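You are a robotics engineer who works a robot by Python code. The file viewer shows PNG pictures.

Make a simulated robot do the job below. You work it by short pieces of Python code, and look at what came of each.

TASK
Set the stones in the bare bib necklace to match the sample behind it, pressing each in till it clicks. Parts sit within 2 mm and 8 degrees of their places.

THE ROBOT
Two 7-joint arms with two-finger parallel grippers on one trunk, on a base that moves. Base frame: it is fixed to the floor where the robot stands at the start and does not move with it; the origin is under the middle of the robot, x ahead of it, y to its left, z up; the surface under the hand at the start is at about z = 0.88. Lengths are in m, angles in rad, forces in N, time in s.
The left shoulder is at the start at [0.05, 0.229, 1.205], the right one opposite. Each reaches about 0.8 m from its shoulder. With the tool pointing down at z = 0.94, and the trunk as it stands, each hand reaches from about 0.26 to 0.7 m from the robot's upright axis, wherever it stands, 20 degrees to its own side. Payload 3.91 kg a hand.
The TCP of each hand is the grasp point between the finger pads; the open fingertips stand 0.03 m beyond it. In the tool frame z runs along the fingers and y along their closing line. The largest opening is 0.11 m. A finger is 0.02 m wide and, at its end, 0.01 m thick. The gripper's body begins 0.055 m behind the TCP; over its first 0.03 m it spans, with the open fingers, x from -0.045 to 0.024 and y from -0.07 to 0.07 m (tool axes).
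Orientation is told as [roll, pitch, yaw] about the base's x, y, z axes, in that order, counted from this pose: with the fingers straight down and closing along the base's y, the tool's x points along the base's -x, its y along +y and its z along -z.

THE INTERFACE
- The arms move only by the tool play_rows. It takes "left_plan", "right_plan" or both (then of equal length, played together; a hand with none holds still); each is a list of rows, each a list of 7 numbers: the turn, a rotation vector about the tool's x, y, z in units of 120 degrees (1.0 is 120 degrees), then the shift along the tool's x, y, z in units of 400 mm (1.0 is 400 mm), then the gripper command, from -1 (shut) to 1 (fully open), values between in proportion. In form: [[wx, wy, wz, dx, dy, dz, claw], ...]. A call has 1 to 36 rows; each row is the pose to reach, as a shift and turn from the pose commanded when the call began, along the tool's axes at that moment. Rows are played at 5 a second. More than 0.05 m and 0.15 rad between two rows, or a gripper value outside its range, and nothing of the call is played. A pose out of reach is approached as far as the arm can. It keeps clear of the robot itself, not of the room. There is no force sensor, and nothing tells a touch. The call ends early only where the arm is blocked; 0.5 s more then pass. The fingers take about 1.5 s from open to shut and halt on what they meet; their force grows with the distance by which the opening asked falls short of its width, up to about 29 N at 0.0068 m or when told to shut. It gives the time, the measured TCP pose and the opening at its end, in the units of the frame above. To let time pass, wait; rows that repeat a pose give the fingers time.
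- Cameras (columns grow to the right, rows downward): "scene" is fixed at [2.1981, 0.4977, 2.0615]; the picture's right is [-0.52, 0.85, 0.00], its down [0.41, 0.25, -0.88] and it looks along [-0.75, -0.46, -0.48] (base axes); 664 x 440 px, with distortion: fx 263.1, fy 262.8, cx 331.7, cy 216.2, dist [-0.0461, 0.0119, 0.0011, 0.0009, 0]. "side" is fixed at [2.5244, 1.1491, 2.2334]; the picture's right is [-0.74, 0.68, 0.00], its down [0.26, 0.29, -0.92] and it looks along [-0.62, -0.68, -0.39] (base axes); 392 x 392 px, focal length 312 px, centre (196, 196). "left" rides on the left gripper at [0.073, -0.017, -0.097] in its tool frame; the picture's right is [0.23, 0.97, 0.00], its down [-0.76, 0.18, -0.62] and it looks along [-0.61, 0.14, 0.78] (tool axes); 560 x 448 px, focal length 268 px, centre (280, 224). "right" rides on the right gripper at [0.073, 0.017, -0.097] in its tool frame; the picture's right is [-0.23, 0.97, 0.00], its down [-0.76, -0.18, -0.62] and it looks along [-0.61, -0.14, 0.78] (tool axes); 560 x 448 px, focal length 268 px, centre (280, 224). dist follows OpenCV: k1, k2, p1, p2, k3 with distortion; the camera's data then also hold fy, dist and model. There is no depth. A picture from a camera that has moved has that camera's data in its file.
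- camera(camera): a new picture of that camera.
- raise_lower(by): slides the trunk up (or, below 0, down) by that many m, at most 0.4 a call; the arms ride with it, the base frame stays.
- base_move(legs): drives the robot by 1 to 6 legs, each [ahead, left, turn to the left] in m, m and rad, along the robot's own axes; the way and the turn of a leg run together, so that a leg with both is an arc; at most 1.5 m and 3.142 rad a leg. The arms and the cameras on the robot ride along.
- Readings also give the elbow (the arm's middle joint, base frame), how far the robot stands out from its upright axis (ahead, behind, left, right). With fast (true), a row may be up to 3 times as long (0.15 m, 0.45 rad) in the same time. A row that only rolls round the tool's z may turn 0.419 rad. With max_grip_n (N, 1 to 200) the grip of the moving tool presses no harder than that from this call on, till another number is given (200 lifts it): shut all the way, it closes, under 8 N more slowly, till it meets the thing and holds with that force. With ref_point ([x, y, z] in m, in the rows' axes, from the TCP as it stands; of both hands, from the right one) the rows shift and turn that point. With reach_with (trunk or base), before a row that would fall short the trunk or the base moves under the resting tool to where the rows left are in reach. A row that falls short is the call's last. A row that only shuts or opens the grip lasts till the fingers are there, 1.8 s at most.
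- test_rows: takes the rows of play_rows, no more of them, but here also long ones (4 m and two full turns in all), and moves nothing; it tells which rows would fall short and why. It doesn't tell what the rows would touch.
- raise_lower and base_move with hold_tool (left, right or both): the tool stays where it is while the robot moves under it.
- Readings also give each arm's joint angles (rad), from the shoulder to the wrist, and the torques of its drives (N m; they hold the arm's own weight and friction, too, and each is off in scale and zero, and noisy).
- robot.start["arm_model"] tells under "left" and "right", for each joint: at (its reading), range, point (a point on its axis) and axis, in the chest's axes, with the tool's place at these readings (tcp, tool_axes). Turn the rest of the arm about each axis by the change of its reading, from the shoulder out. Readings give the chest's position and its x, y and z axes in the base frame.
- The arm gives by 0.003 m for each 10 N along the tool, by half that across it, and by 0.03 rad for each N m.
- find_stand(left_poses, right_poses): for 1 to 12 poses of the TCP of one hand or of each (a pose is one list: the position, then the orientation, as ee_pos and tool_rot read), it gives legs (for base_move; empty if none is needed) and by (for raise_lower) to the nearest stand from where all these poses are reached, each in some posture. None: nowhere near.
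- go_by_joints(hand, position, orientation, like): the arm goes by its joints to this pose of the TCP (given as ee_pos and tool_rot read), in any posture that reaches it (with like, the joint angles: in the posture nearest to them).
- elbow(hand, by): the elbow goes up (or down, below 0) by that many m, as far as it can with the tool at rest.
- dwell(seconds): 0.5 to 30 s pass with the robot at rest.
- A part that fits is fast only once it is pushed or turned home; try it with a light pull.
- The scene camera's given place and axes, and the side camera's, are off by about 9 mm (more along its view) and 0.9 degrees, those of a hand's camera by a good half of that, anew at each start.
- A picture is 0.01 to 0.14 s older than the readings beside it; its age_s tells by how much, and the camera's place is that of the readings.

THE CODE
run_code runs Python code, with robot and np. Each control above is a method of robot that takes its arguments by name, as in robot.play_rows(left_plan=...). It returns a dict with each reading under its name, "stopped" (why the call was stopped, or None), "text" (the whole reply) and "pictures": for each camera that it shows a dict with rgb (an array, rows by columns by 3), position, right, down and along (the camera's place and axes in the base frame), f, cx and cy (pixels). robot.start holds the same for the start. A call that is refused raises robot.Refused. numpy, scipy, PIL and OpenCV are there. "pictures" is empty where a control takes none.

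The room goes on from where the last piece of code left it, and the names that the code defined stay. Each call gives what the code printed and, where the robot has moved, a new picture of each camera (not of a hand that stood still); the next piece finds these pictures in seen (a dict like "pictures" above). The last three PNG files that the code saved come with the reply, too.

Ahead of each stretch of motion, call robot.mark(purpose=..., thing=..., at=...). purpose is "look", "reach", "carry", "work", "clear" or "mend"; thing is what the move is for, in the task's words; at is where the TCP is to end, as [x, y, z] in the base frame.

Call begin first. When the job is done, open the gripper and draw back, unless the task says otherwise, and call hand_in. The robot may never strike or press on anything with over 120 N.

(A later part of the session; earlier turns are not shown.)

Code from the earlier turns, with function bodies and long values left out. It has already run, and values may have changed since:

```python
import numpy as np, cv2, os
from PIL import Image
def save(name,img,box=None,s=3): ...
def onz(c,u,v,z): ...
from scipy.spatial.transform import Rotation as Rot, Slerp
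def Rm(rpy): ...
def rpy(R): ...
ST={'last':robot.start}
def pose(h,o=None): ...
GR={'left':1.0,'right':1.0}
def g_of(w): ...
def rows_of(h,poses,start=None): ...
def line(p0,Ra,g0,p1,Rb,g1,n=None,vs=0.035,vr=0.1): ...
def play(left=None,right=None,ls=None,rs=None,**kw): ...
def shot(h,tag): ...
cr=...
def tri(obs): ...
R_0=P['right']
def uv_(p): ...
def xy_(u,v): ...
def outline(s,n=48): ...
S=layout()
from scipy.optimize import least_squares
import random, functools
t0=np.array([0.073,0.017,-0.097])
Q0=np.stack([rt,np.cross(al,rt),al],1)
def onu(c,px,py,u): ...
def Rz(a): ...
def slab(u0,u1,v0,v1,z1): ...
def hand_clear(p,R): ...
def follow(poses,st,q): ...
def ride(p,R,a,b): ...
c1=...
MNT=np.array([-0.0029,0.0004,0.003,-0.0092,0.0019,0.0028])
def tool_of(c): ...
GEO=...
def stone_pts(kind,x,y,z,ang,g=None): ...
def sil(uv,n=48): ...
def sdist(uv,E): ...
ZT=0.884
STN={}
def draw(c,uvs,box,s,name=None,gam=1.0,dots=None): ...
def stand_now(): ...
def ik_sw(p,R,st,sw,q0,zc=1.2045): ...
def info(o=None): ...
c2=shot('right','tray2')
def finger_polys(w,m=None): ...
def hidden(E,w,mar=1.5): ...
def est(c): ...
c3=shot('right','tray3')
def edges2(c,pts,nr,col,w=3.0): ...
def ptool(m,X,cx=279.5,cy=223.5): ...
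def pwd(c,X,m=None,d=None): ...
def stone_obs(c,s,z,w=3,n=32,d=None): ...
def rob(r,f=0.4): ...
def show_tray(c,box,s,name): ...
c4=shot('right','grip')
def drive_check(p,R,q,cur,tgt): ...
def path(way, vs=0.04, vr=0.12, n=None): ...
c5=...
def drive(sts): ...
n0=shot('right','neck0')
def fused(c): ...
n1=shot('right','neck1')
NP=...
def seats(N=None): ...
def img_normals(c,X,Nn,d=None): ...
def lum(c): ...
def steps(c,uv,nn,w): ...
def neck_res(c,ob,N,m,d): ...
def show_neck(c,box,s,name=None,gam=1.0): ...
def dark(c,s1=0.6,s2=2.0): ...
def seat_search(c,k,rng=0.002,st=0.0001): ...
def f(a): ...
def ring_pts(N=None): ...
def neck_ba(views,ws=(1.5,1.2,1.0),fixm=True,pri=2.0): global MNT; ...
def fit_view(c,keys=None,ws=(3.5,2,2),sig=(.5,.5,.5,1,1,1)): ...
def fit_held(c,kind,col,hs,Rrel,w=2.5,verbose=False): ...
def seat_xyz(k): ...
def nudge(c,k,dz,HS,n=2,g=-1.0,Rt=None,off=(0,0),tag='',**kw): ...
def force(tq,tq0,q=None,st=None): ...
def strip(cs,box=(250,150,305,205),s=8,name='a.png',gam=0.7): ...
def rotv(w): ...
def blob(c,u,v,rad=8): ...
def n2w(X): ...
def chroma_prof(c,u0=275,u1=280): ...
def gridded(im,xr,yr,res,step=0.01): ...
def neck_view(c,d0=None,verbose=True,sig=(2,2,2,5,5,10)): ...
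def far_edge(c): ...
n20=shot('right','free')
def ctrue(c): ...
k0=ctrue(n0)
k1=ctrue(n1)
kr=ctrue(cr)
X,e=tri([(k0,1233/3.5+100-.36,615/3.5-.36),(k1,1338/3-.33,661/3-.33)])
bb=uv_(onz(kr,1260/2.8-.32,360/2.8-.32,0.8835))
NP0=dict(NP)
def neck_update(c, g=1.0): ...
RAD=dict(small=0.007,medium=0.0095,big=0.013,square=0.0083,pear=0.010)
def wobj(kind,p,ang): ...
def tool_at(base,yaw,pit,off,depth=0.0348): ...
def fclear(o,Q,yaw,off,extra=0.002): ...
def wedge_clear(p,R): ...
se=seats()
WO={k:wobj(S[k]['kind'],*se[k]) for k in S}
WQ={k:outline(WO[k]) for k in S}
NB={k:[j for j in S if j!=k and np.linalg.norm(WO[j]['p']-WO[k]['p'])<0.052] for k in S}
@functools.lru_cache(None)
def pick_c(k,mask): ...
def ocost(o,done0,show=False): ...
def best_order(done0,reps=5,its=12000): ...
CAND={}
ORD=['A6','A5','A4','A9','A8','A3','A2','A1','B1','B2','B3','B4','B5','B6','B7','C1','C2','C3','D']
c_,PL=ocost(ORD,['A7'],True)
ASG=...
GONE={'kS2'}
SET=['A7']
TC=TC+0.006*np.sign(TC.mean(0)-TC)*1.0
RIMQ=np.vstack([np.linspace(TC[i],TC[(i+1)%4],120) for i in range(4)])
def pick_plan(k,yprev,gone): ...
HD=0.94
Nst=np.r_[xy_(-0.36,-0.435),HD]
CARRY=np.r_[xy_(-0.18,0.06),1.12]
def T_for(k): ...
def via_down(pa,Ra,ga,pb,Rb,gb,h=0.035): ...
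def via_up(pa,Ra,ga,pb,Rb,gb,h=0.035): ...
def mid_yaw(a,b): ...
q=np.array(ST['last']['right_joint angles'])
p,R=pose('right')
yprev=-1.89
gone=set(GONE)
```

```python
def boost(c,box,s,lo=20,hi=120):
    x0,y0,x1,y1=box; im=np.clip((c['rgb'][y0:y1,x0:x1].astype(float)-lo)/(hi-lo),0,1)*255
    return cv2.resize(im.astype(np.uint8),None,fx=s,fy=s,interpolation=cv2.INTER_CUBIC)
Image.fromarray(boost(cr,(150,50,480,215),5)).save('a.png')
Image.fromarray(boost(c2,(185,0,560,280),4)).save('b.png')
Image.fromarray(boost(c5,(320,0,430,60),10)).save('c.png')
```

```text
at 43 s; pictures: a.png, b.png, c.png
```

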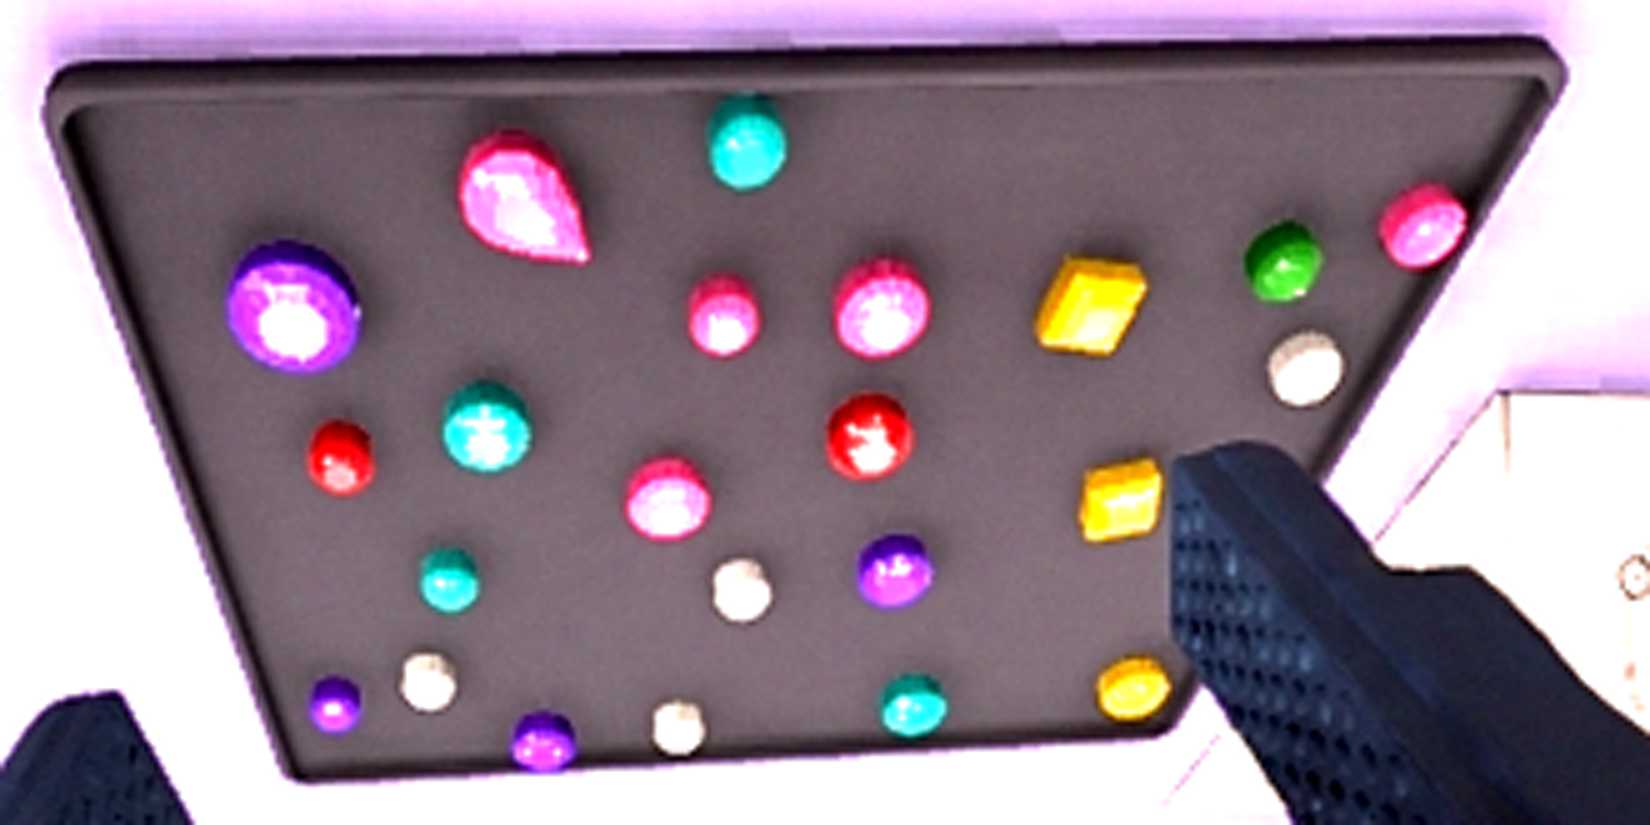

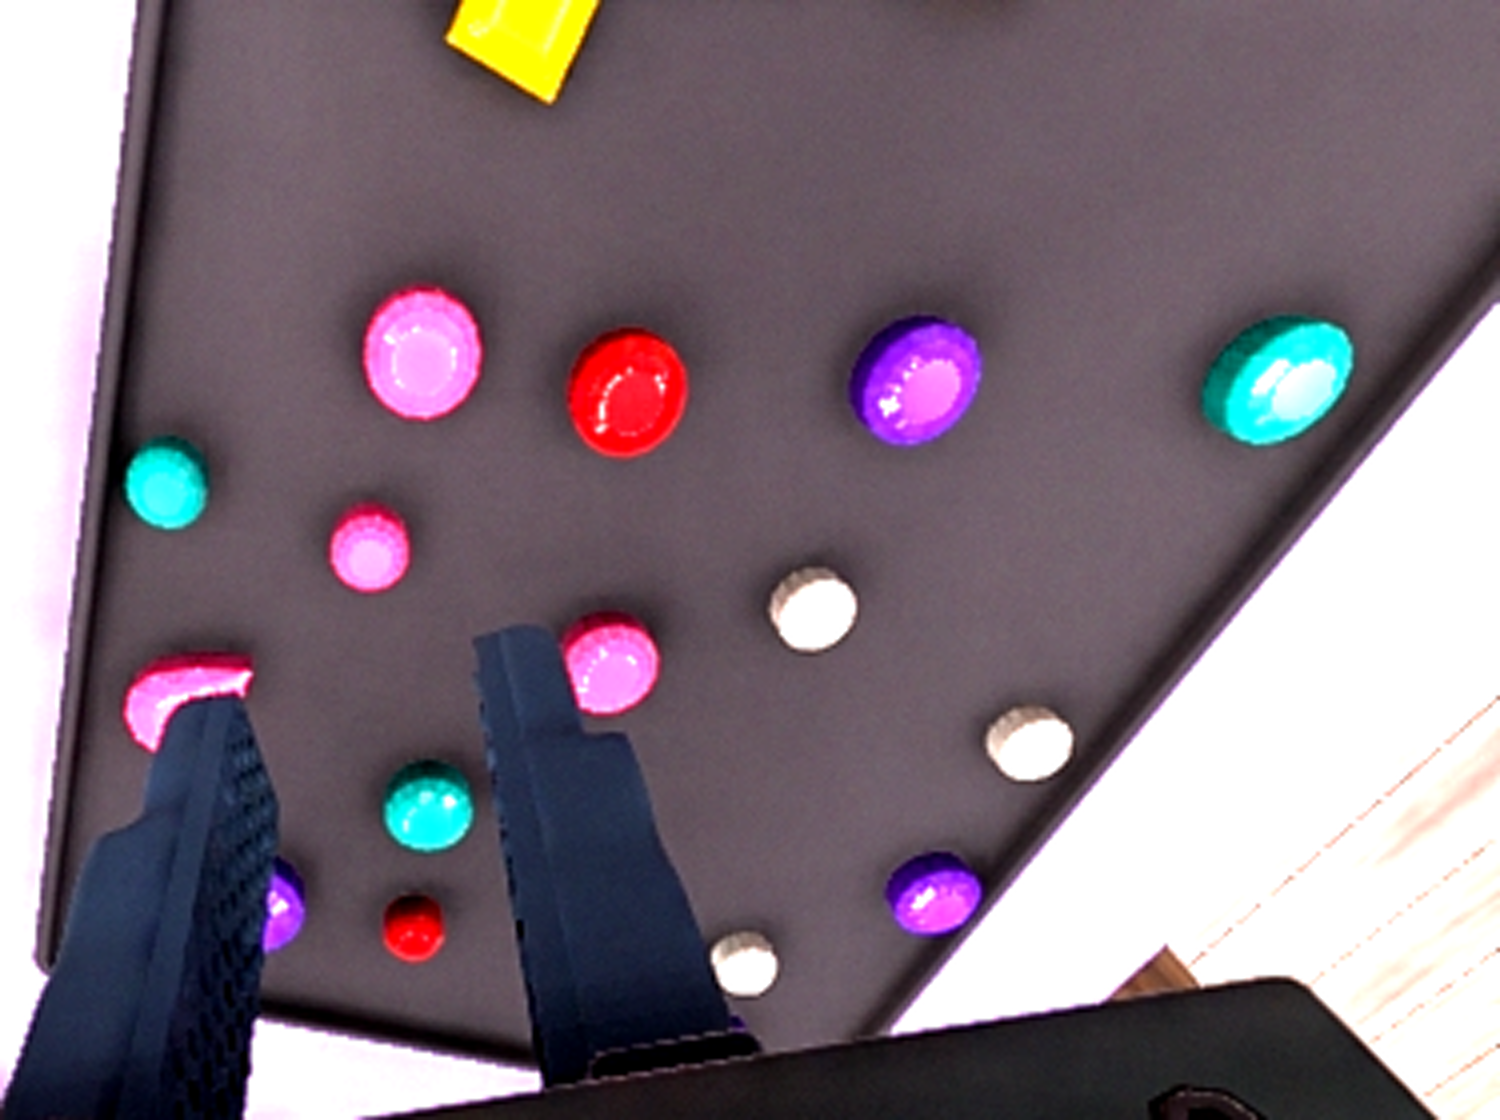

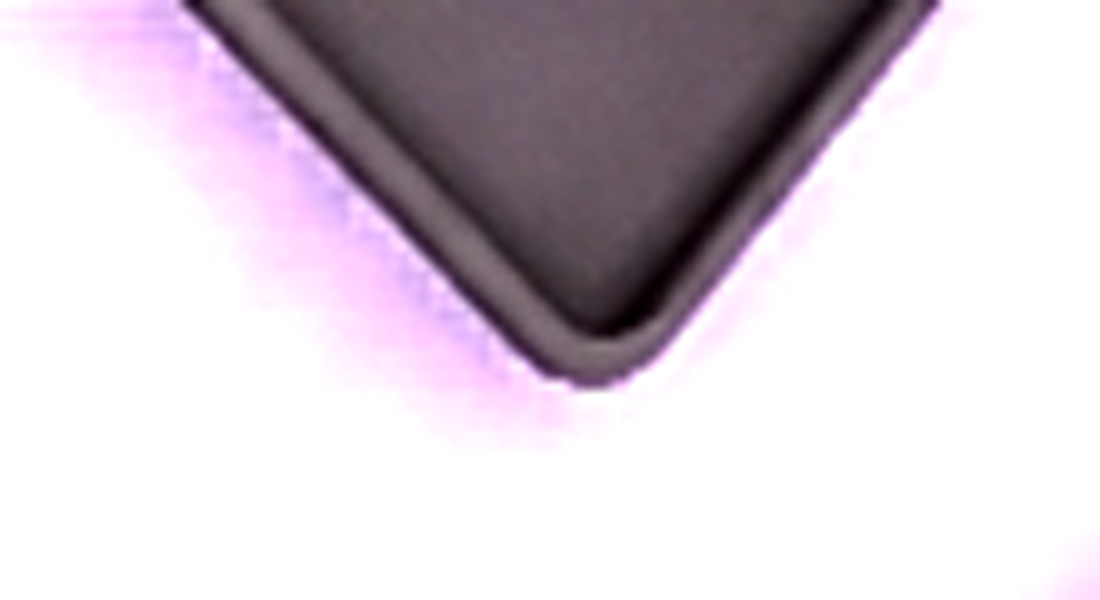

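```python
cc=np.array([xy_(*a) for a in((-1.087,0.26),(-0.809,0.237),(-0.789,0.448),(-1.071,0.472))]); e1=cc[2]-cc[1]+cc[3]-cc[0]
TP=dict(cx=cc[:,0].mean(),cy=cc[:,1].mean(),yaw=np.arctan2(e1[1],e1[0]),hx=0.107,hy=0.142,zb=0.8805,zt=0.890)
def tray_pts(T=None):
    T=T or TP; W=Rz(T['yaw'])[:2,:2]; P_=[];N_=[]
    for n,h,l in(((1,0),T['hx'],0.128),((-1,0),T['hx'],0.128),((0,1),T['hy'],0.093),((0,-1),T['hy'],0.093)):
        n=np.array(n,float); t=np.linspace(-l,l,int(l/0.004))[:,None]*np.array([-n[1],n[0]]); P_.append((n*h+t)@W.T+[T['cx'],T['cy']]); N_.append(np.repeat((W@n)[None],len(t),0))
    P_=np.vstack(P_); N_=np.vstack(N_); a=np.radians(np.arange(0,91,15)); sec=np.vstack([[0,T['zb']],np.c_[0.002*(np.cos(a)-1),T['zt']-0.002+0.002*np.sin(a)]])
    X=np.concatenate([P_[:,None]+N_[:,None]*sec[None,:,:1],np.repeat(sec[None,:,1:],len(P_),0)],-1); return X,np.c_[N_,np.zeros(len(N_))]
def tray_obs(c,w,d=None):
    X,N_=tray_pts(); ok=((X[:,0]-c['position'])@c['along']>0.04); _,nn,_=img_normals(c,X[:,3],N_,d)
    uv=pwd(c,X,None,d); j=(uv*nn[:,None]).sum(2).argmax(1); uv=uv[np.arange(len(j)),j]; ok&=~hidden(uv,c['w'],4)&~hidden(uv+4*nn,c['w'],2)&(abs(uv).max(1)<2000)
    i=np.where(ok)[0]
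    if not len(i): return i,j[i],np.zeros((0,2)),np.zeros((0,2))
    E,k=steps(c,uv[i],-nn[i],w); return i[k],j[i][k],E[k],nn[i][k]
def tray_res(c,ob,T,m,d):
    return ((ob[2]-pwd(c,tray_pts(T)[0][ob[0],ob[1]],m,d))*ob[3]).sum(1)
TV=[R_0,cr,c1,c2,c3,c4]
for w in(6,4,2,1.5):
    OB=[tray_obs(c,w) for c in TV]; ks=list(TP)
    r=least_squares(lambda a:np.r_[rob(np.concatenate([tray_res(c,ob,{k:TP[k]+a[i]*1e-3 for i,k in enumerate(ks)},None,None) for c,ob in zip(TV,OB)])/0.8),a/10],np.zeros(7))
    TP.update({k:TP[k]+r.x[i]*1e-3 for i,k in enumerate(ks)}); print([len(o[0]) for o in OB],round(np.sqrt(np.mean(r.fun**2))*0.8,2),{k:round(float(v),4) for k,v in TP.items()})
W=Rz(TP['yaw'])[:2,:2]
for k,s_ in STN.items():
    l=W.T@(np.array([s_['x'],s_['y']])-[TP['cx'],TP['cy']]); dd=np.array([TP['hx'],TP['hy']])-0.004-abs(l)
    if dd.min()<0.03: print(k,(dd*1e3).round(1))
```

```text
[41, 97, 98, 32, 19, 19] 0.23 {'cx': 0.7498, 'cy': -0.2336, 'yaw': -0.2392, 'hx': 0.109, 'hy': 0.1442, 'zb': 0.8826, 'zt': 0.8909}
[40, 98, 97, 43, 20, 21] 0.25 {'cx': 0.7501, 'cy': -0.2336, 'yaw': -0.2395, 'hx': 0.1094, 'hy': 0.1444, 'zb': 0.8828, 'zt': 0.8906}
[40, 98, 97, 43, 20, 21] 0.25 {'cx': 0.7501, 'cy': -0.2336, 'yaw': -0.2394, 'hx': 0.1093, 'hy': 0.1443, 'zb': 0.8828, 'zt': 0.8907}
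[40, 98, 97, 43, 20, 21] 0.25 {'cx': 0.7501, 'cy': -0.2336, 'yaw': -0.2395, 'hx': 0.1094, 'hy': 0.1444, 'zb': 0.8828, 'zt': 0.8906}
yM [23.8 18.7]
tM1 [20.5 87.7]
wS1 [ 15.7 120.2]
pM1 [11.4 78.4]
pS [35.1 18.4]
wS4 [67.7 18.1]
kS1 [32.   8.7]
tS2 [ 10.5 124.9]
pear [19.5 80. ]
at 43 s; pictures: none, as the robot has not moved
```

```python
W=Rz(TP['yaw'])[:2,:2]; TC=np.array([[a*(TP['hx']-0.004),b*(TP['hy']-0.004)] for a,b in((1,1),(1,-1),(-1,-1),(-1,1))])@W.T+[TP['cx'],TP['cy']]
RIMQ=np.vstack([np.linspace(TC[i],TC[(i+1)%4],280) for i in range(4)])
OPT=[(0,o_) for o_ in(-0.004,-0.0025,0,0.0025,0.004)]+[(-0.14,0.001),(-0.14,0.0035),(-0.22,0.002),(-0.22,0.0045)]
def place_opts(k,pit,off,done):
    se=seats(); WO={j:wobj(S[j]['kind'],*se[j]) for j in S}; Q=np.vstack([outline(WO[j]) for j in done])
    if S[k]['kind']=='square': ys=[se[k][1]+i*np.pi/2 for i in range(-6,2)]
    elif S[k]['kind']=='pear': ys=[se[k][1]+i*np.pi for i in range(-2,2)]
    else: ys=np.radians(np.arange(-225,-5,3))
    out=[]
    for y in ys:
        if not -3.95<y<-0.05: continue
        fc=min(fclear(WO[k],Q,y,off+pit*h_) for h_ in(0.004,0.0078))
        if fc<0.0015: continue
        wc=wedge_clear(*tool_at(seat_xyz(k),y,pit,off)); out.append((y,3*np.exp(-fc/0.0015)+4*np.exp(-(wc-0.005)/0.005),fc,wc))
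    return np.array(out).reshape(-1,4)
def pick_opts(k,pit,off,gone):
    s_=STN[ASG[k]]; o=wobj(s_['kind'],[s_['x'],s_['y']],s_['ang']); base=np.r_[o['p'],ZT]
    oth=[v for j,v in STN.items() if j!=ASG[k] and j not in gone]; Q=np.vstack([outline(wobj(v['kind'],[v['x'],v['y']],v['ang'])) for v in oth]+[RIMQ]); Q=Q[np.linalg.norm(Q-o['p'],axis=1)<0.07]
    if not len(Q): Q=RIMQ
    XO=np.array([[v['x'],v['y'],ZT+0.005] for v in oth])
    if s_['kind']=='square': ys=[s_['ang']+i*np.pi/2 for i in range(-4,1)]
    elif s_['kind']=='pear': ys=[s_['ang']+i*np.pi for i in range(-3,1)]
    else: ys=TP['yaw']+np.radians(np.arange(-285,25,7.5))
    out=[]
    for y in ys:
        if not -5.35<y<0.25: continue
        fc=min(fclear(o,Q,y,off+pit*h_,0.003) for h_ in(0.003,0.0078))
        if fc<0.0005: continue
        p,R=tool_at(base,y,pit,off,0.0335); wc=min(hand_clear(p-R[:,2]*d_,R) for d_ in(0,0.03))
        uv=ptool(MNT,(XO-p-[0,0,0.012])@R); zc=((XO-p)@R-t0)@Q0[:,2]
        nv=int((~hidden(uv,0.03,14)&(uv[:,1]>20)&(uv[:,0]>25)&(uv[:,0]<535)&(zc>0.04)).sum())
        out.append((y,2*np.exp(-fc/0.002)+4*np.exp(-(wc-0.005)/0.006)+0.3*np.exp(-nv/1.0),fc,wc,nv))
    return np.array(out).reshape(-1,5)
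def plan(k,yprev,gone,done):
    best=None
    for pit,off in OPT:
        if pit and S[k]['kind'] in('square','pear'): continue
        A=pick_opts(k,pit,off,gone); B=place_opts(k,pit,off,done)
        if not len(A) or not len(B): continue
        C=A[:,1,None]+B[None,:,1]+0.08*abs(A[:,0,None]-yprev)+0.1*abs(A[:,0,None]-B[None,:,0])+1.0*abs(pit)+20*abs(off)
        if S[k]['kind']=='pear': C=C+100*(np.cos(A[:,0,None]-STN['pear']['ang']-B[None,:,0]+seats()['D'][1])<0)
        i,j=np.unravel_index(C.argmin(),C.shape)
        if best is None or C[i,j]<best['cost']: best=dict(k=k,cost=C[i,j],pit=pit,off=off,yp=A[i,0],y=B[j,0],fp=A[i,2],wp=A[i,3],nv=A[i,4],f=B[j,2],w=B[j,3])
    return best
def pstr(b): return '%s %s pit %.2f off %.1f | pick yaw %.0f finger %.1f stand %.0f seen %d | place yaw %.0f finger %.1f stand %.0f'%(b['k'],ASG[b['k']],b['pit'],b['off']*1e3,np.degrees(b['yp']),b['fp']*1e3,b['wp']*1e3,b['nv'],np.degrees(b['y']),b['f']*1e3,b['w']*1e3)
yprev=-1.89; gone=set(GONE); done=list(SET)
for k in ORD:
    b=plan(k,yprev,gone,done); print(pstr(b) if b else (k,None)); gone.add(ASG[k]); done.append(k); yprev=b['y'] if b else yprev
```

```text
A6 wS3 pit 0.00 off 0.0 | pick yaw -81 finger 10.1 stand 82 seen 7 | place yaw -81 finger 9.0 stand 51
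A5 pS pit 0.00 off 0.0 | pick yaw -104 finger 8.4 stand 194 seen 6 | place yaw -102 finger 8.5 stand 88
A4 wS2 pit 0.00 off 0.0 | pick yaw -111 finger 14.9 stand 169 seen 7 | place yaw -111 finger 8.0 stand 109
A9 tS1 pit -0.14 off 1.0 | pick yaw -111 finger 17.7 stand 139 seen 5 | place yaw -111 finger 19.9 stand 27
A8 wS4 pit 0.00 off -2.5 | pick yaw -104 finger 5.6 stand 24 seen 3 | place yaw -90 finger 2.3 stand 17
A3 kS1 pit 0.00 off 4.0 | pick yaw -104 finger 2.7 stand 31 seen 1 | place yaw -135 finger 5.6 stand 104
A2 wS1 pit 0.00 off 2.5 | pick yaw -194 finger 8.2 stand 120 seen 3 | place yaw -153 finger 6.8 stand 114
A1 tS2 pit 0.00 off -4.0 | pick yaw -194 finger 4.5 stand 143 seen 6 | place yaw -192 finger 9.8 stand 134
B1 pM1 pit 0.00 off 4.0 | pick yaw -194 finger 5.4 stand 162 seen 1 | place yaw -225 finger 8.5 stand 140
B2 tM1 pit 0.00 off 2.5 | pick yaw -201 finger 10.2 stand 43 seen 2 | place yaw -180 finger 6.1 stand 113
B3 kM1 pit 0.00 off 2.5 | pick yaw -171 finger 18.0 stand 131 seen 6 | place yaw -168 finger 6.2 stand 83
B4 yM pit -0.22 off 4.5 | pick yaw -284 finger 1.3 stand 23 seen 1 | place yaw -156 finger 5.7 stand 63
B5 kM2 pit 0.00 off 4.0 | pick yaw -156 finger 14.8 stand 106 seen 6 | place yaw -141 finger 5.6 stand 25
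B6 tM2 pit -0.22 off 4.5 | pick yaw -126 finger 8.3 stand 131 seen 2 | place yaw -129 finger 4.0 stand 27
B7 pM2 pit -0.22 off 4.5 | pick yaw -134 finger 15.3 stand 39 seen 3 | place yaw -114 finger 3.2 stand 22
C1 sq1 pit 0.00 off -4.0 | pick yaw -270 finger 30.7 stand 23 seen 3 | place yaw -63 finger 13.6 stand 115
C2 big pit 0.00 off 0.0 | pick yaw -141 finger 8.9 stand 211 seen 2 | place yaw -165 finger 8.1 stand 73
C3 sq2 pit 0.00 off 0.0 | pick yaw -202 finger 10.7 stand 58 seen 2 | place yaw -153 finger 5.7 stand 34
('D', None)
at 43 s; pictures: none, as the robot has not moved
```

```python
NAME=lambda k:'%s %s stone'%({'small':'small','medium':'round','big':'large','square':'square','pear':'pear-shaped'}[S[k]['kind']],S[k]['col'])
fl=lambda p:[round(float(x),4) for x in p]
CORR=np.array([-0.00056,-0.00005,0.0013])
def tray_view(c,sig=(.6,.6,.6,1.2,1.2,1.2),verbose=True,skip=()):
    d=np.zeros(6); sig=np.array(sig)
    for w in(4.5,2.5,2,2):
        OB=[];used=[]
        for k,s_ in STN.items():
            if k in c['gone'] or k in skip or s_['kind']=='pear': continue
            ob=stone_obs(c,s_,ZT,w,d=d)
            if ob is not None: OB.append((stone_pts(s_['kind'],s_['x'],s_['y'],ZT,s_['ang'])[ob[2]],ob[0],ob[1])); used.append(k)
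        tb=tray_obs(c,w,d)
        def f(a):
            r=[((E-pwd(c,X,None,a*1e-3))*N).sum(1) for X,E,N in OB]+[0.7*tray_res(c,tb,TP,None,a*1e-3)]
            return np.r_[rob(np.concatenate(r)/0.8),a/sig]
        r=least_squares(f,d*1e3); d=r.x*1e-3
    c['d']=d; sd=np.sqrt(np.diag(np.linalg.inv(r.jac.T@r.jac)))
    if verbose: print('  tray view',used,len(tb[0]),'rms %.2f'%(np.sqrt(np.mean(r.fun**2))*0.8),'d',(d*1e3).round(1),'sd',sd[:3].round(2))
    return est(c)
def snap(tag,**kw):
    c=shot('right',tag); c['w']=ST['last']['right_grip_width']; c['gone']=set(GONE); c['set']=list(SET); c['ee']=pose('right'); c.update(kw); return c
def safe_play(L,rs,need=0.012,**kw):
    q=np.array(ST['last']['right_joint angles']); _,me,mc,ma,_=follow(L,stand_now(),q)
    t=robot.test_rows(right_plan=rows_of('right',L,rs))['text']
    if mc<need or ma<need or not t.startswith('every'): raise RuntimeError('not played: %s hand %.3f arm %.3f'%(t,mc,ma))
    o=play(right=L,rs=rs,**kw)
    if o['stopped']: raise RuntimeError(o['text'])
    return o
def rise(p,R,g0,pc,Rc,g1):
    up=np.array([0,0,1.]); ax=-R[:,2]
    L=[(p+up*0.004,R,g0),(p+up*0.015,R,g0),(p+up*0.015+ax*0.022,R,g0)]
    return L+path([(L[-1][0],R,g0),(L[-1][0]+ax*0.025,R,g0+(g1-g0)*0.15),(pc,Rc,g1)],vs=0.042,vr=0.135)
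def descend(pc,Rc,g0,p,R,g1,h=0.03):
    up=np.array([0,0,1.]); ax=-R[:,2]; a=p+up*0.012+ax*h
    return path([(pc,Rc,g0),(a,R,g1)],vs=0.042,vr=0.135)+([(p+up*0.012+ax*h/2,R,g1)] if h>0.04 else [])+[(p+up*0.012,R,g1),(p+up*0.003,R,g1),(p,R,g1)]
def T_for(k):
    s_=STN[ASG[k]]; u,v=uv_([s_['x'],s_['y']]); ua=min(u-0.06,-0.97); du=abs(u-(ua-0.02))
    return np.r_[xy_(ua,float(np.clip(v-0.233-np.sqrt(0.49**2-du**2),-0.435,-0.318))),HD]
def open_for(b): return 2*RAD[S[b['k']]['kind']]+2*float(np.clip(0.003+b['fp']-0.002,0.002,0.005))
def go_pick(b,pre=None,rs=None):
    k=b['k']; s_=STN[ASG[k]]; T=T_for(k); go=g_of(open_for(b))
    pg,Rg=tool_at(np.r_[s_['x'],s_['y'],ZT],b['yp'],b['pit'],b['off'],0.0335); b['T']=T
    robot.mark(purpose='reach',thing=NAME(k),at=fl(pg))
    p,R=fused(snap('pre')); cur=stand_now(); q=np.array(ST['last']['right_joint angles'])
    chk=drive_check(p,R,q,cur,T)
    if chk[0]<0.035 or chk[2]>-0.305: raise RuntimeError('drive %s'%(chk,))
    drive([T]); c=snap('T'); TV.append(c); p,R=fused(c); ph=pg+[0,0,0.013]
    Ls=[descend(p,R,GR['right'],ph,Rg,go,h) for h in(0.025,0.06)]; cl_=[min(hand_clear(a,r) for a,r,_ in L) for L in Ls]
    safe_play(Ls[0] if cl_[0]>min(0.03,cl_[1]-0.002) else Ls[1],(p,R)); info()
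    c=snap('hover'); TV.append(c); p,R=tray_view(c); b['c']=c
    print('  stone in tool',(R.T@(np.r_[s_['x'],s_['y'],ZT]-p)*1e3).round(2),'wanted',(Rg.T@(np.r_[s_['x'],s_['y'],ZT]-ph)*1e3).round(2))
    show_tray(c,(130,40,430,260),4,'a.png')
def to_carry(b,p,R,g0,first=(),**kw):
    yprev=rpy(R)[2]; yprev-=2*np.pi*(yprev>0.3); Rc=Rm([0,b['pit'],mid_yaw(yprev,b['yp'])])
    pc,_=ride(CARRY,Rc,Nst,stand_now())
    return safe_play(list(first)+rise(p,R,g0,pc,Rc,g_of(open_for(b))),(p,R),**kw)
b=plan('A6',-1.89,GONE,SET); print(pstr(b))
p,R=fused(n20); robot.mark(purpose='reach',thing=NAME('A6'),at=fl([STN['wS3']['x'],STN['wS3']['y'],0.918]))
Rc=Rm([0,0,b['yp']]); safe_play(path([(p,R,GR['right']),(CARRY,Rc,g_of(open_for(b)))]),(p,R),max_grip_n=20); info()
c=snap('carry'); neck_view(c); NV=[c]
go_pick(b)
```

```text
A6 wS3 pit 0.00 off 0.0 | pick yaw -81 finger 10.1 stand 82 seen 7 | place yaw -81 finger 9.0 stand 51
t 44.5 tcp [0.7053, 0.5825, 1.1193] rot [-0.003, -0.004, -1.418] w 0.0233 q [0.127, 2.278, -0.227, 2.061, -0.949, 1.225, -0.538] elb [0.5834, 0.3231, 1.4005] sw 53 st [0.179 0.563 0.941] zc 1.2033
  view n 87 143 rms 0.15 d [-0.1  0.9  0.9  0.9 -0.7 -3.3] sd [0.73 0.76 0.82]
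t 51.0 tcp [0.7759, -0.2465, 0.9308] rot [0.0, 0.004, -1.418] w 0.0233 q [0.272, 1.845, -0.939, 1.384, -1.124, 1.011, -1.265] elb [0.5356, -0.3457, 1.2731] sw 51 st [ 0.081 -0.069  0.942] zc 1.2034
  tray view ['tM1', 'wS1', 'pM2', 'wS3', 'rM', 'kM2', 'tM2', 'tS2', 'big'] 33 rms 0.32 d [-1.5 -0.8  0.3 -0.3 -0.1  0.4] sd [0.07 0.07 0.09]
  stone in tool [ 0.16  1.73 46.68] wanted [ 0.   0.  46.5]
at 51 s; pictures: scene, right, left, side, a.png
```

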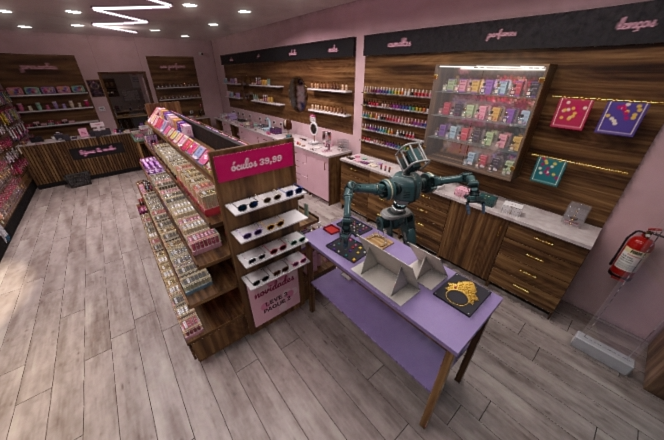

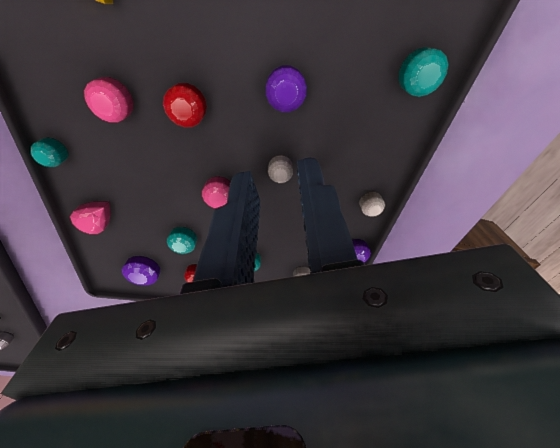

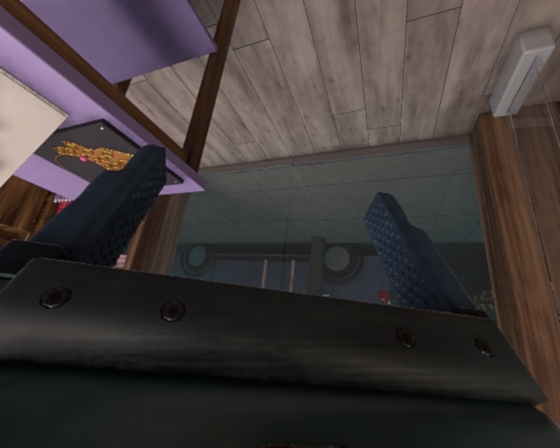

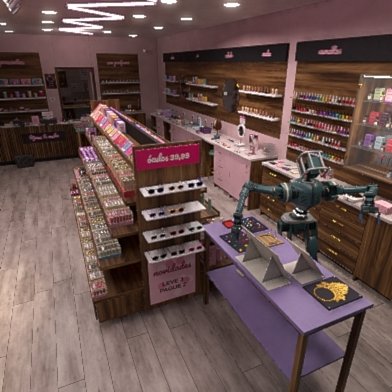

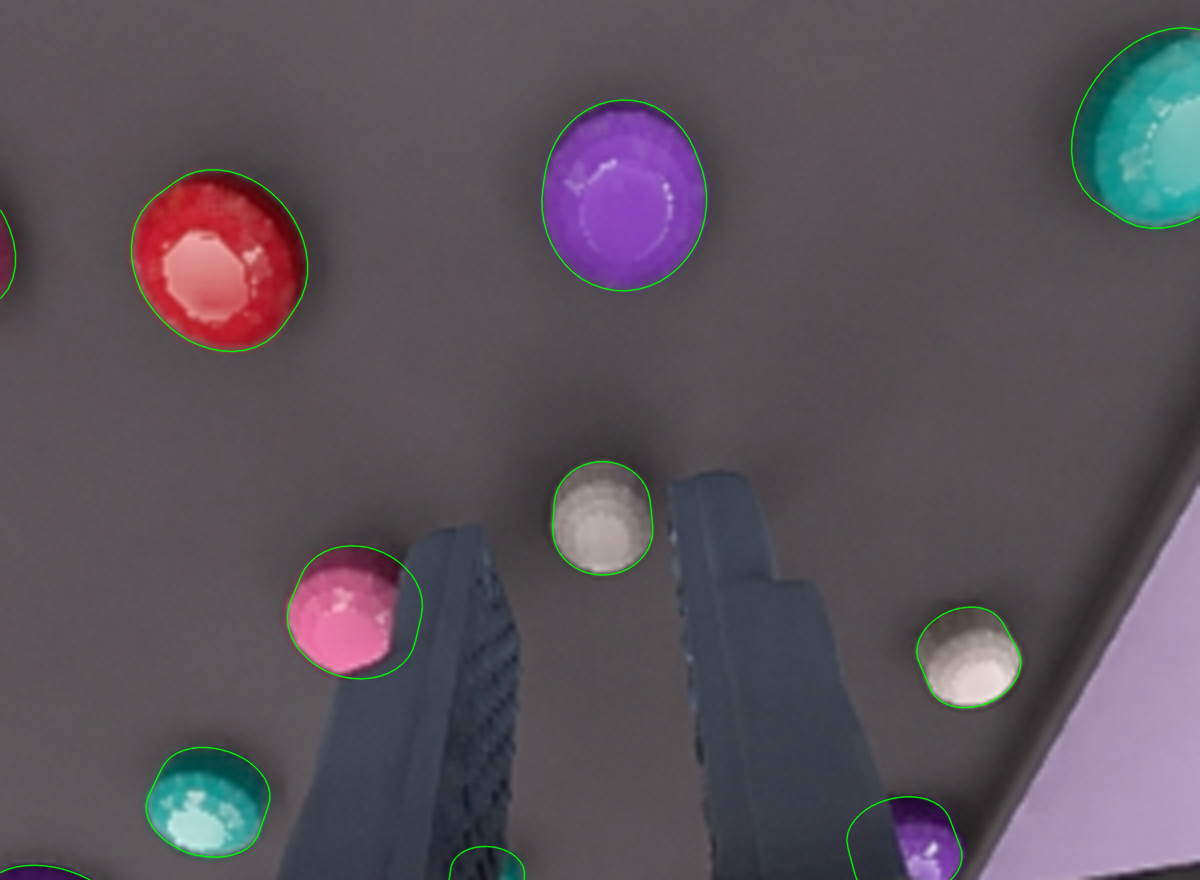

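```python
DEPTH=0.0335
def hidden_held(E,w):
    h=np.zeros(len(E),bool)
    for u in finger_polys(w): h|=sdist(u,E)<0.3
    return h
def grasp(b,dy=0.0):
    k=b['k']; sk=ASG[k]; s_=STN[sk]; c=b['c']; p,R=est(c); base=np.r_[s_['x'],s_['y'],ZT]; go=GR['right']
    # local correction of this stone from the hover picture
    ob=stone_obs(c,s_,ZT,2)
    if ob is not None and s_['kind']!='pear':
        X=stone_pts(s_['kind'],s_['x'],s_['y'],ZT,s_['ang'])[ob[2]]
        r=least_squares(lambda a:np.r_[rob(((ob[0]-pwd(c,X+np.r_[a*1e-3,0]))*ob[1]).sum(1)/0.8),a/0.5],np.zeros(2)); base[:2]+=r.x*1e-3; print('  local',r.x.round(2))
    pg,Rg=tool_at(base,b['yp'],b['pit'],b['off'],DEPTH+0.0006*(b['pit']!=0))
    pa=pg+Rg[:,1]*dy
    L=[(pa+[0,0,0.0095],Rg,go),(pa+[0,0,0.004],Rg,go),(pa,Rg,go),(pg,Rg,go),(pg,Rg,-1.0)]
    o=play(right=L,rs=(p,R),max_grip_n=20)
    c=snap('grip'); c['gone'].add(sk); TV.append(c); p,R=tray_view(c); hs=R.T@(base-p); Rrel=R.T@Rz(s_['ang']); b['cg']=c
    print('  width',o['right_grip_width'],'by map',(hs*1e3).round(2))
    hs[1]=-0.0002; ex=R.T@np.cross(R[:,1],[0,0,1.]); ex/=np.linalg.norm(ex)*np.sign(ex[0]); X0=stone_pts(s_['kind'],0,0,0,0)@Rrel.T; h2=hs.copy(); n=0
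    if s_['kind']=='square':
        a_=np.arctan2(Rrel[1,0],Rrel[0,0]); da=(a_+np.pi/4)%(np.pi/2)-np.pi/4; print('  square turned by the pads %.1f deg'%np.degrees(da)); Rrel=Rz(-da)@Rrel; X0=stone_pts(s_['kind'],0,0,0,0)@Rrel.T
    for it in range(3):
        uv=ptool(MNT,X0+h2); pts,nr=sil(uv,64); ok=~hidden_held(pts+2*nr,c['w'])&~hidden_held(pts,c['w'])&(abs(nr[:,1])>0.6)
        E,kk=edges2(c,pts[ok],nr[ok],s_['col'],2.0); E=E[kk]; nr=nr[ok][kk]; n=len(E)
        if n<6: break
        X=X0[(nr@uv.T).argmax(1)]
        r=least_squares(lambda a:np.r_[rob(((E-ptool(MNT,X+hs+a[0]*1e-3*ex))*nr).sum(1)/0.8),a/0.4],np.zeros(1)); h2=hs+r.x[0]*1e-3*ex
    print('  by outline',(h2*1e3).round(2),n)
    b['hs0']=h2; b['Rrel']=Rrel; b['HS']=h2+CORR; b['held']=X0+b['HS']; GONE.add(sk)
    draw(c,[sil(ptool(MNT,X0+h2))[0]],(235,135,335,225),8,'b.png',0.6)
    assert abs(o['right_grip_width']-(2*RAD[s_['kind']]-0.0013))<0.0015,'width'
grasp(b)
```

```text
local [0.02 0.18]
  tray view ['tM1', 'wS1', 'pM2', 'rM', 'kM1', 'kM2', 'tM2', 'tS2'] 26 rms 0.31 d [-1.2  0.2 -0.1  0.3  0.1 -0.2] sd [0.06 0.06 0.09]
  width 0.0128 by map [-0.28 -0.13 33.97]
  by outline [-0.38 -0.2  33.97] 24
at 53 s; pictures: scene, right, side, b.png
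```

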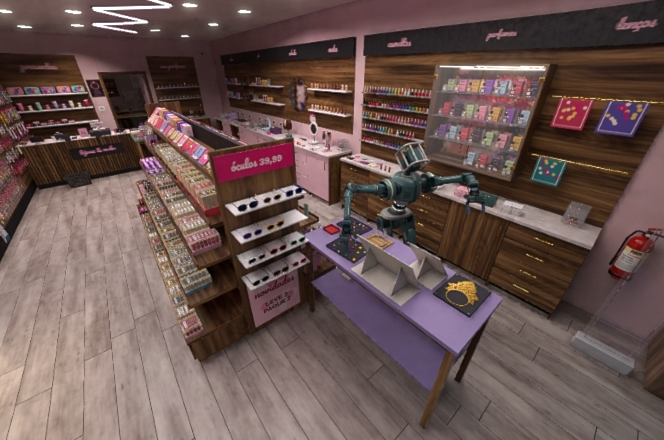

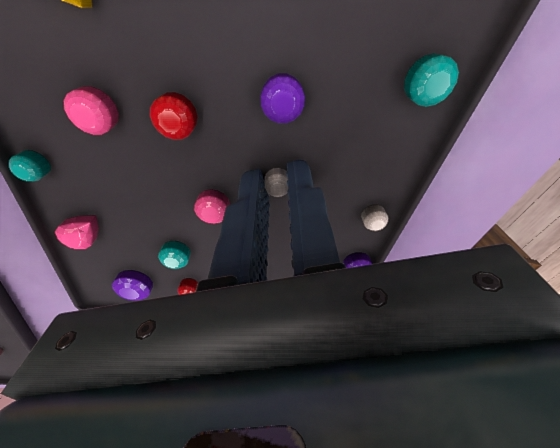

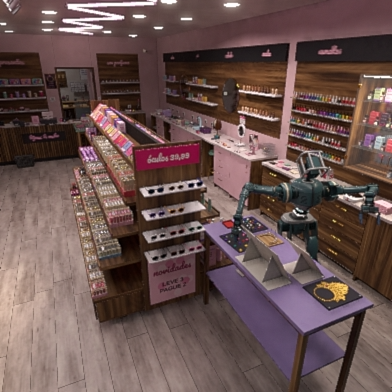

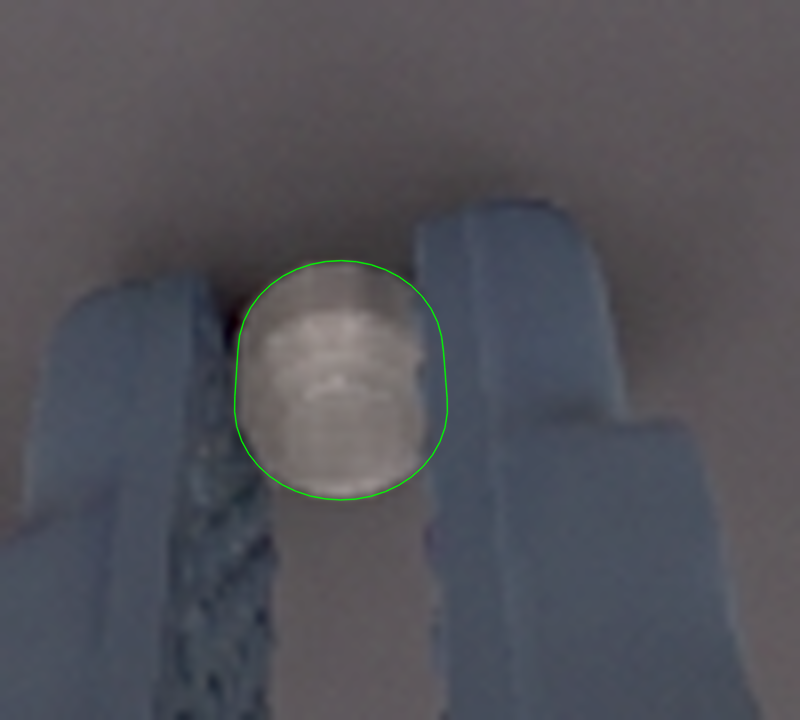

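```python
def place_R(b):
    k=b['k']; up=b['Rrel'][:,2]; pit=np.arctan2(-up[0],-up[2]); R=Rm([0,0,b['y']])
    for sg in(1,-1):
        Rt=Rm([0,sg*pit,b['y']])
        if abs((Rt@up)[2])>abs((R@up)[2]): R=Rt
    if S[k]['kind'] in('square','pear'):
        M=R@b['Rrel']; a=np.arctan2(M[1,0],M[0,0]); per=np.pi/2 if S[k]['kind']=='square' else 2*np.pi
        R=Rz((seats()[k][1]-a+per/2)%per-per/2)@R
    return R
def report(b,c):
    p,R=est(c); e=(p+R@b['HS']-seat_xyz(b['k']))*1e3; s=''
    if S[b['k']]['kind'] in('square','pear'): s=' turn %.1f deg'%np.degrees(Rot.from_matrix(R@place_R(b).T).as_rotvec()[2])
    print('  stone-seat',e.round(2),'tilt mrad',((R@b['Rrel'][:,2])[:2]*1e3).round(0),s); return e
def go_place(b):
    k=b['k']; p,R=est(b['cg']); Rt=place_R(b); cur=stand_now(); yp=b['yp']
    pt=seat_xyz(k)-Rt@b['HS']; robot.mark(purpose='carry',thing=NAME(k),at=fl(pt))
    Rc=Rm([0,b['pit'],mid_yaw(yp,b['y'])-(HD-cur[2])]); pc,_=ride(CARRY,Rc,Nst,cur)
    L=rise(p,R,-1,pc,Rc,-1); o=safe_play(L,(p,R)); w0=o['right_grip_width']
    assert w0>2*RAD[S[k]['kind']]-0.003,'lost'
    p,R=fused(snap('pre')); chk=drive_check(p,R,np.array(o['right_joint angles']),stand_now(),Nst)
    if chk[0]<0.035 or chk[2]>-0.305: raise RuntimeError('drive %s'%(chk,))
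    drive([Nst]); c=snap('N',held=b['held']); NV.append(c); p,R=fused(c)
    safe_play(descend(p,R,-1,pt+[0,0,0.011],Rt,-1,0.025),(p,R)); info()
    c=snap('hover',held=b['held']); neck_view(c); NV.append(c); b['c']=c; report(b,c)
    show_neck(c,(130,40,430,260),4,'a.png',0.8)
def step_to(b,dz,n=3):
    k=b['k']; p,R=est(b['c']); Rt=place_R(b); pt=seat_xyz(k)+[0,0,dz]-Rt@b['HS']
    L=line(p,R,-1,pt,Rt,-1,n=n); L=[(np.r_[(p+(pt-p)*min(1,(i+1)/(n-1)))[:2],a[2]],Rt,-1) for i,(a,_,_) in enumerate(L)]
    o=play(right=L,rs=(p,R)); b['tq0']=np.array(o['right_joint torques'])
    c=snap('near',held=b['held']); neck_view(c,b['c']['d']); NV.append(c); b['c']=c; e=report(b,c)
    show_neck(c,(210,120,350,230),7,'b.png',0.7); return e
go_place(b); e=step_to(b,0.0042)
```

```text
t 61.3 tcp [0.7843, 0.5531, 0.9421] rot [0.002, -0.005, -1.414] w 0.0128 q [-0.337, 1.953, -0.222, 1.806, -1.299, 0.953, -0.618] elb [0.6555, 0.3439, 1.3019] sw 53 st [0.175 0.564 0.939] zc 1.2032
  view n 666 128 rms 0.19 d [-1.3 -0.1 -0.1 -3.1 -3.4 -3.3] sd [0.05 0.07 0.06]
  stone-seat [-1.13  0.1  12.12] tilt mrad [-1.  5.] 
  view n 650 124 rms 0.21 d [-1.2 -0.6 -1.2 -2.4 -3.1 -2.5] sd [0.04 0.05 0.06]
  stone-seat [-0.75  1.66  3.79] tilt mrad [ 2. -4.]
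at 62 s; pictures: scene, right, left, side, a.png, b.png
```

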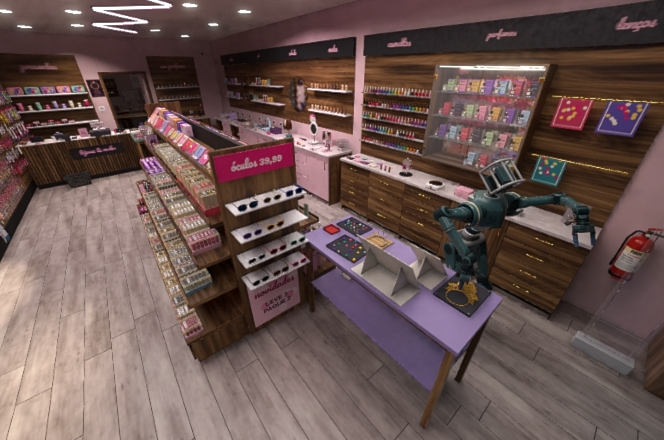

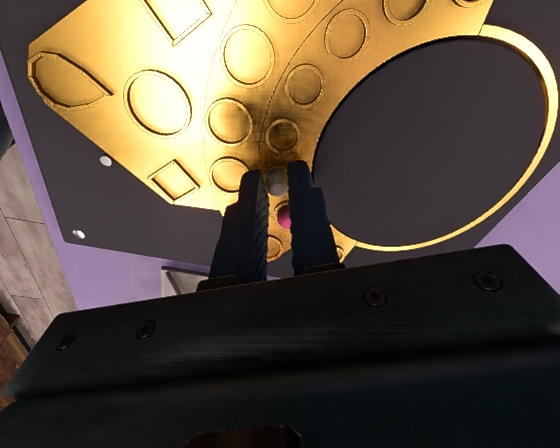

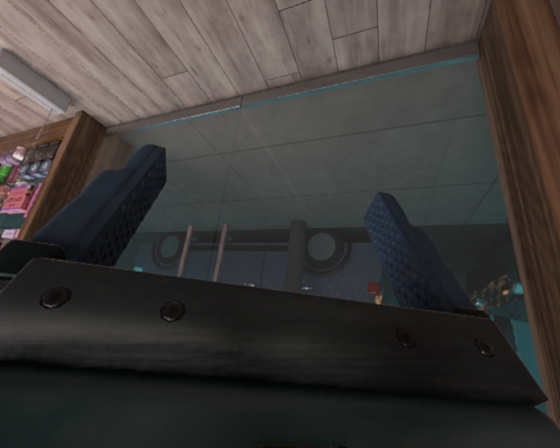

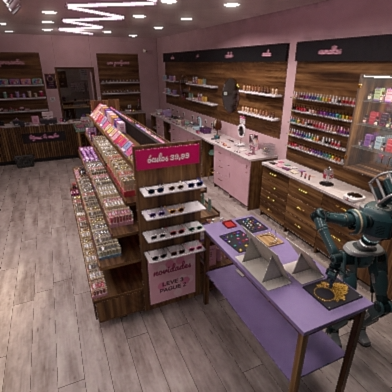

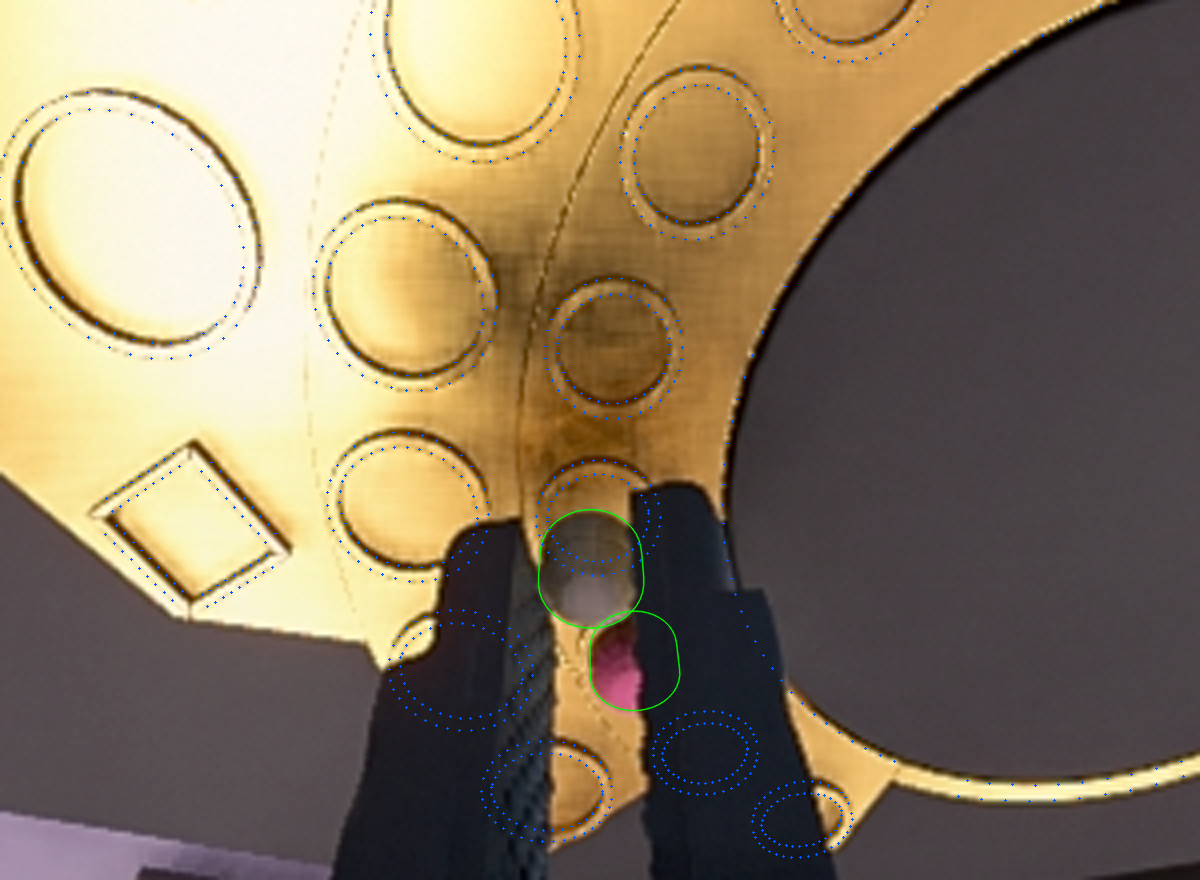

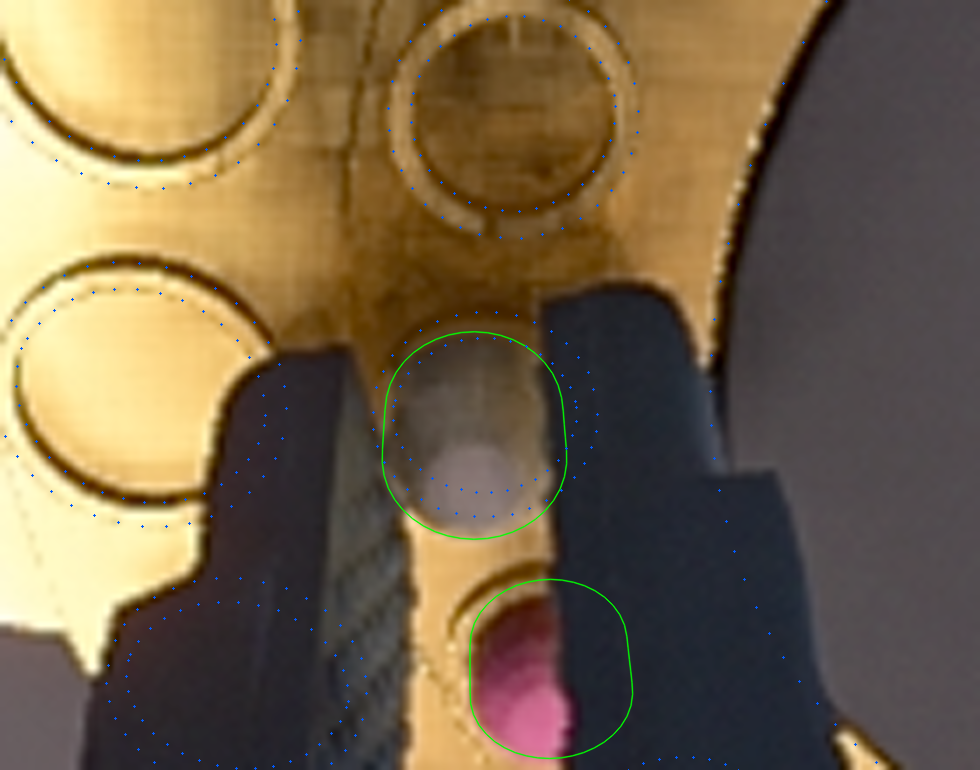

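```python
STEPS=[]
def step_to(b,dz,n=3,gain=1.0,turn=False,pic=True):
    k=b['k']; p,R=est(b['c']); Rt=R
    if turn: Rt=Rz(-Rot.from_matrix(R@place_R(b).T).as_rotvec()[2])@R
    e=p+Rt@b['HS']-seat_xyz(k); dp=np.r_[-gain*e[:2],dz-e[2]]
    fr=np.linspace(0,1,n+1)[1:]; L=[(p+np.r_[dp[:2],dp[2]*f],Rt,-1) for f in (np.r_[0.15,fr[1:]] if dz<0.003 else fr)]
    o=play(right=L,rs=(p,R))
    if dz>0.003: b['tq0']=np.array(o['right_joint torques'])
    c=snap('near',held=b['held']); p2,R2=neck_view(c,b['c']['d']); NV.append(c); b['c']=c; e2=report(b,c); b['zc']=dz-e2[2]*1e-3
    STEPS.append(dict(k=k,dp=dp,got=p2+R2@b['HS']-p-Rt@b['HS'],rot=Rot.from_matrix(R2@Rt.T).as_rotvec(),tilt0=(R@b['Rrel'][:,2])[:2]))
    print('  force',force(o['right_joint torques'],b['tq0']).round(1))
    if pic: show_neck(c,(210,120,350,230),7,'b.png',0.7)
    return e2
e=step_to(b,-0.0003,gain=0.85)
```

```text
view n 652 117 rms 0.22 d [-0.3  0.7 -0.3 -3.6 -4.9 -5.9] sd [0.04 0.05 0.05]
  stone-seat [-0.06 -0.1   0.39] tilt mrad [ 1. -2.] 
  force [-1.  -0.1  3.7]
at 63 s; pictures: scene, right, side, b.png
```

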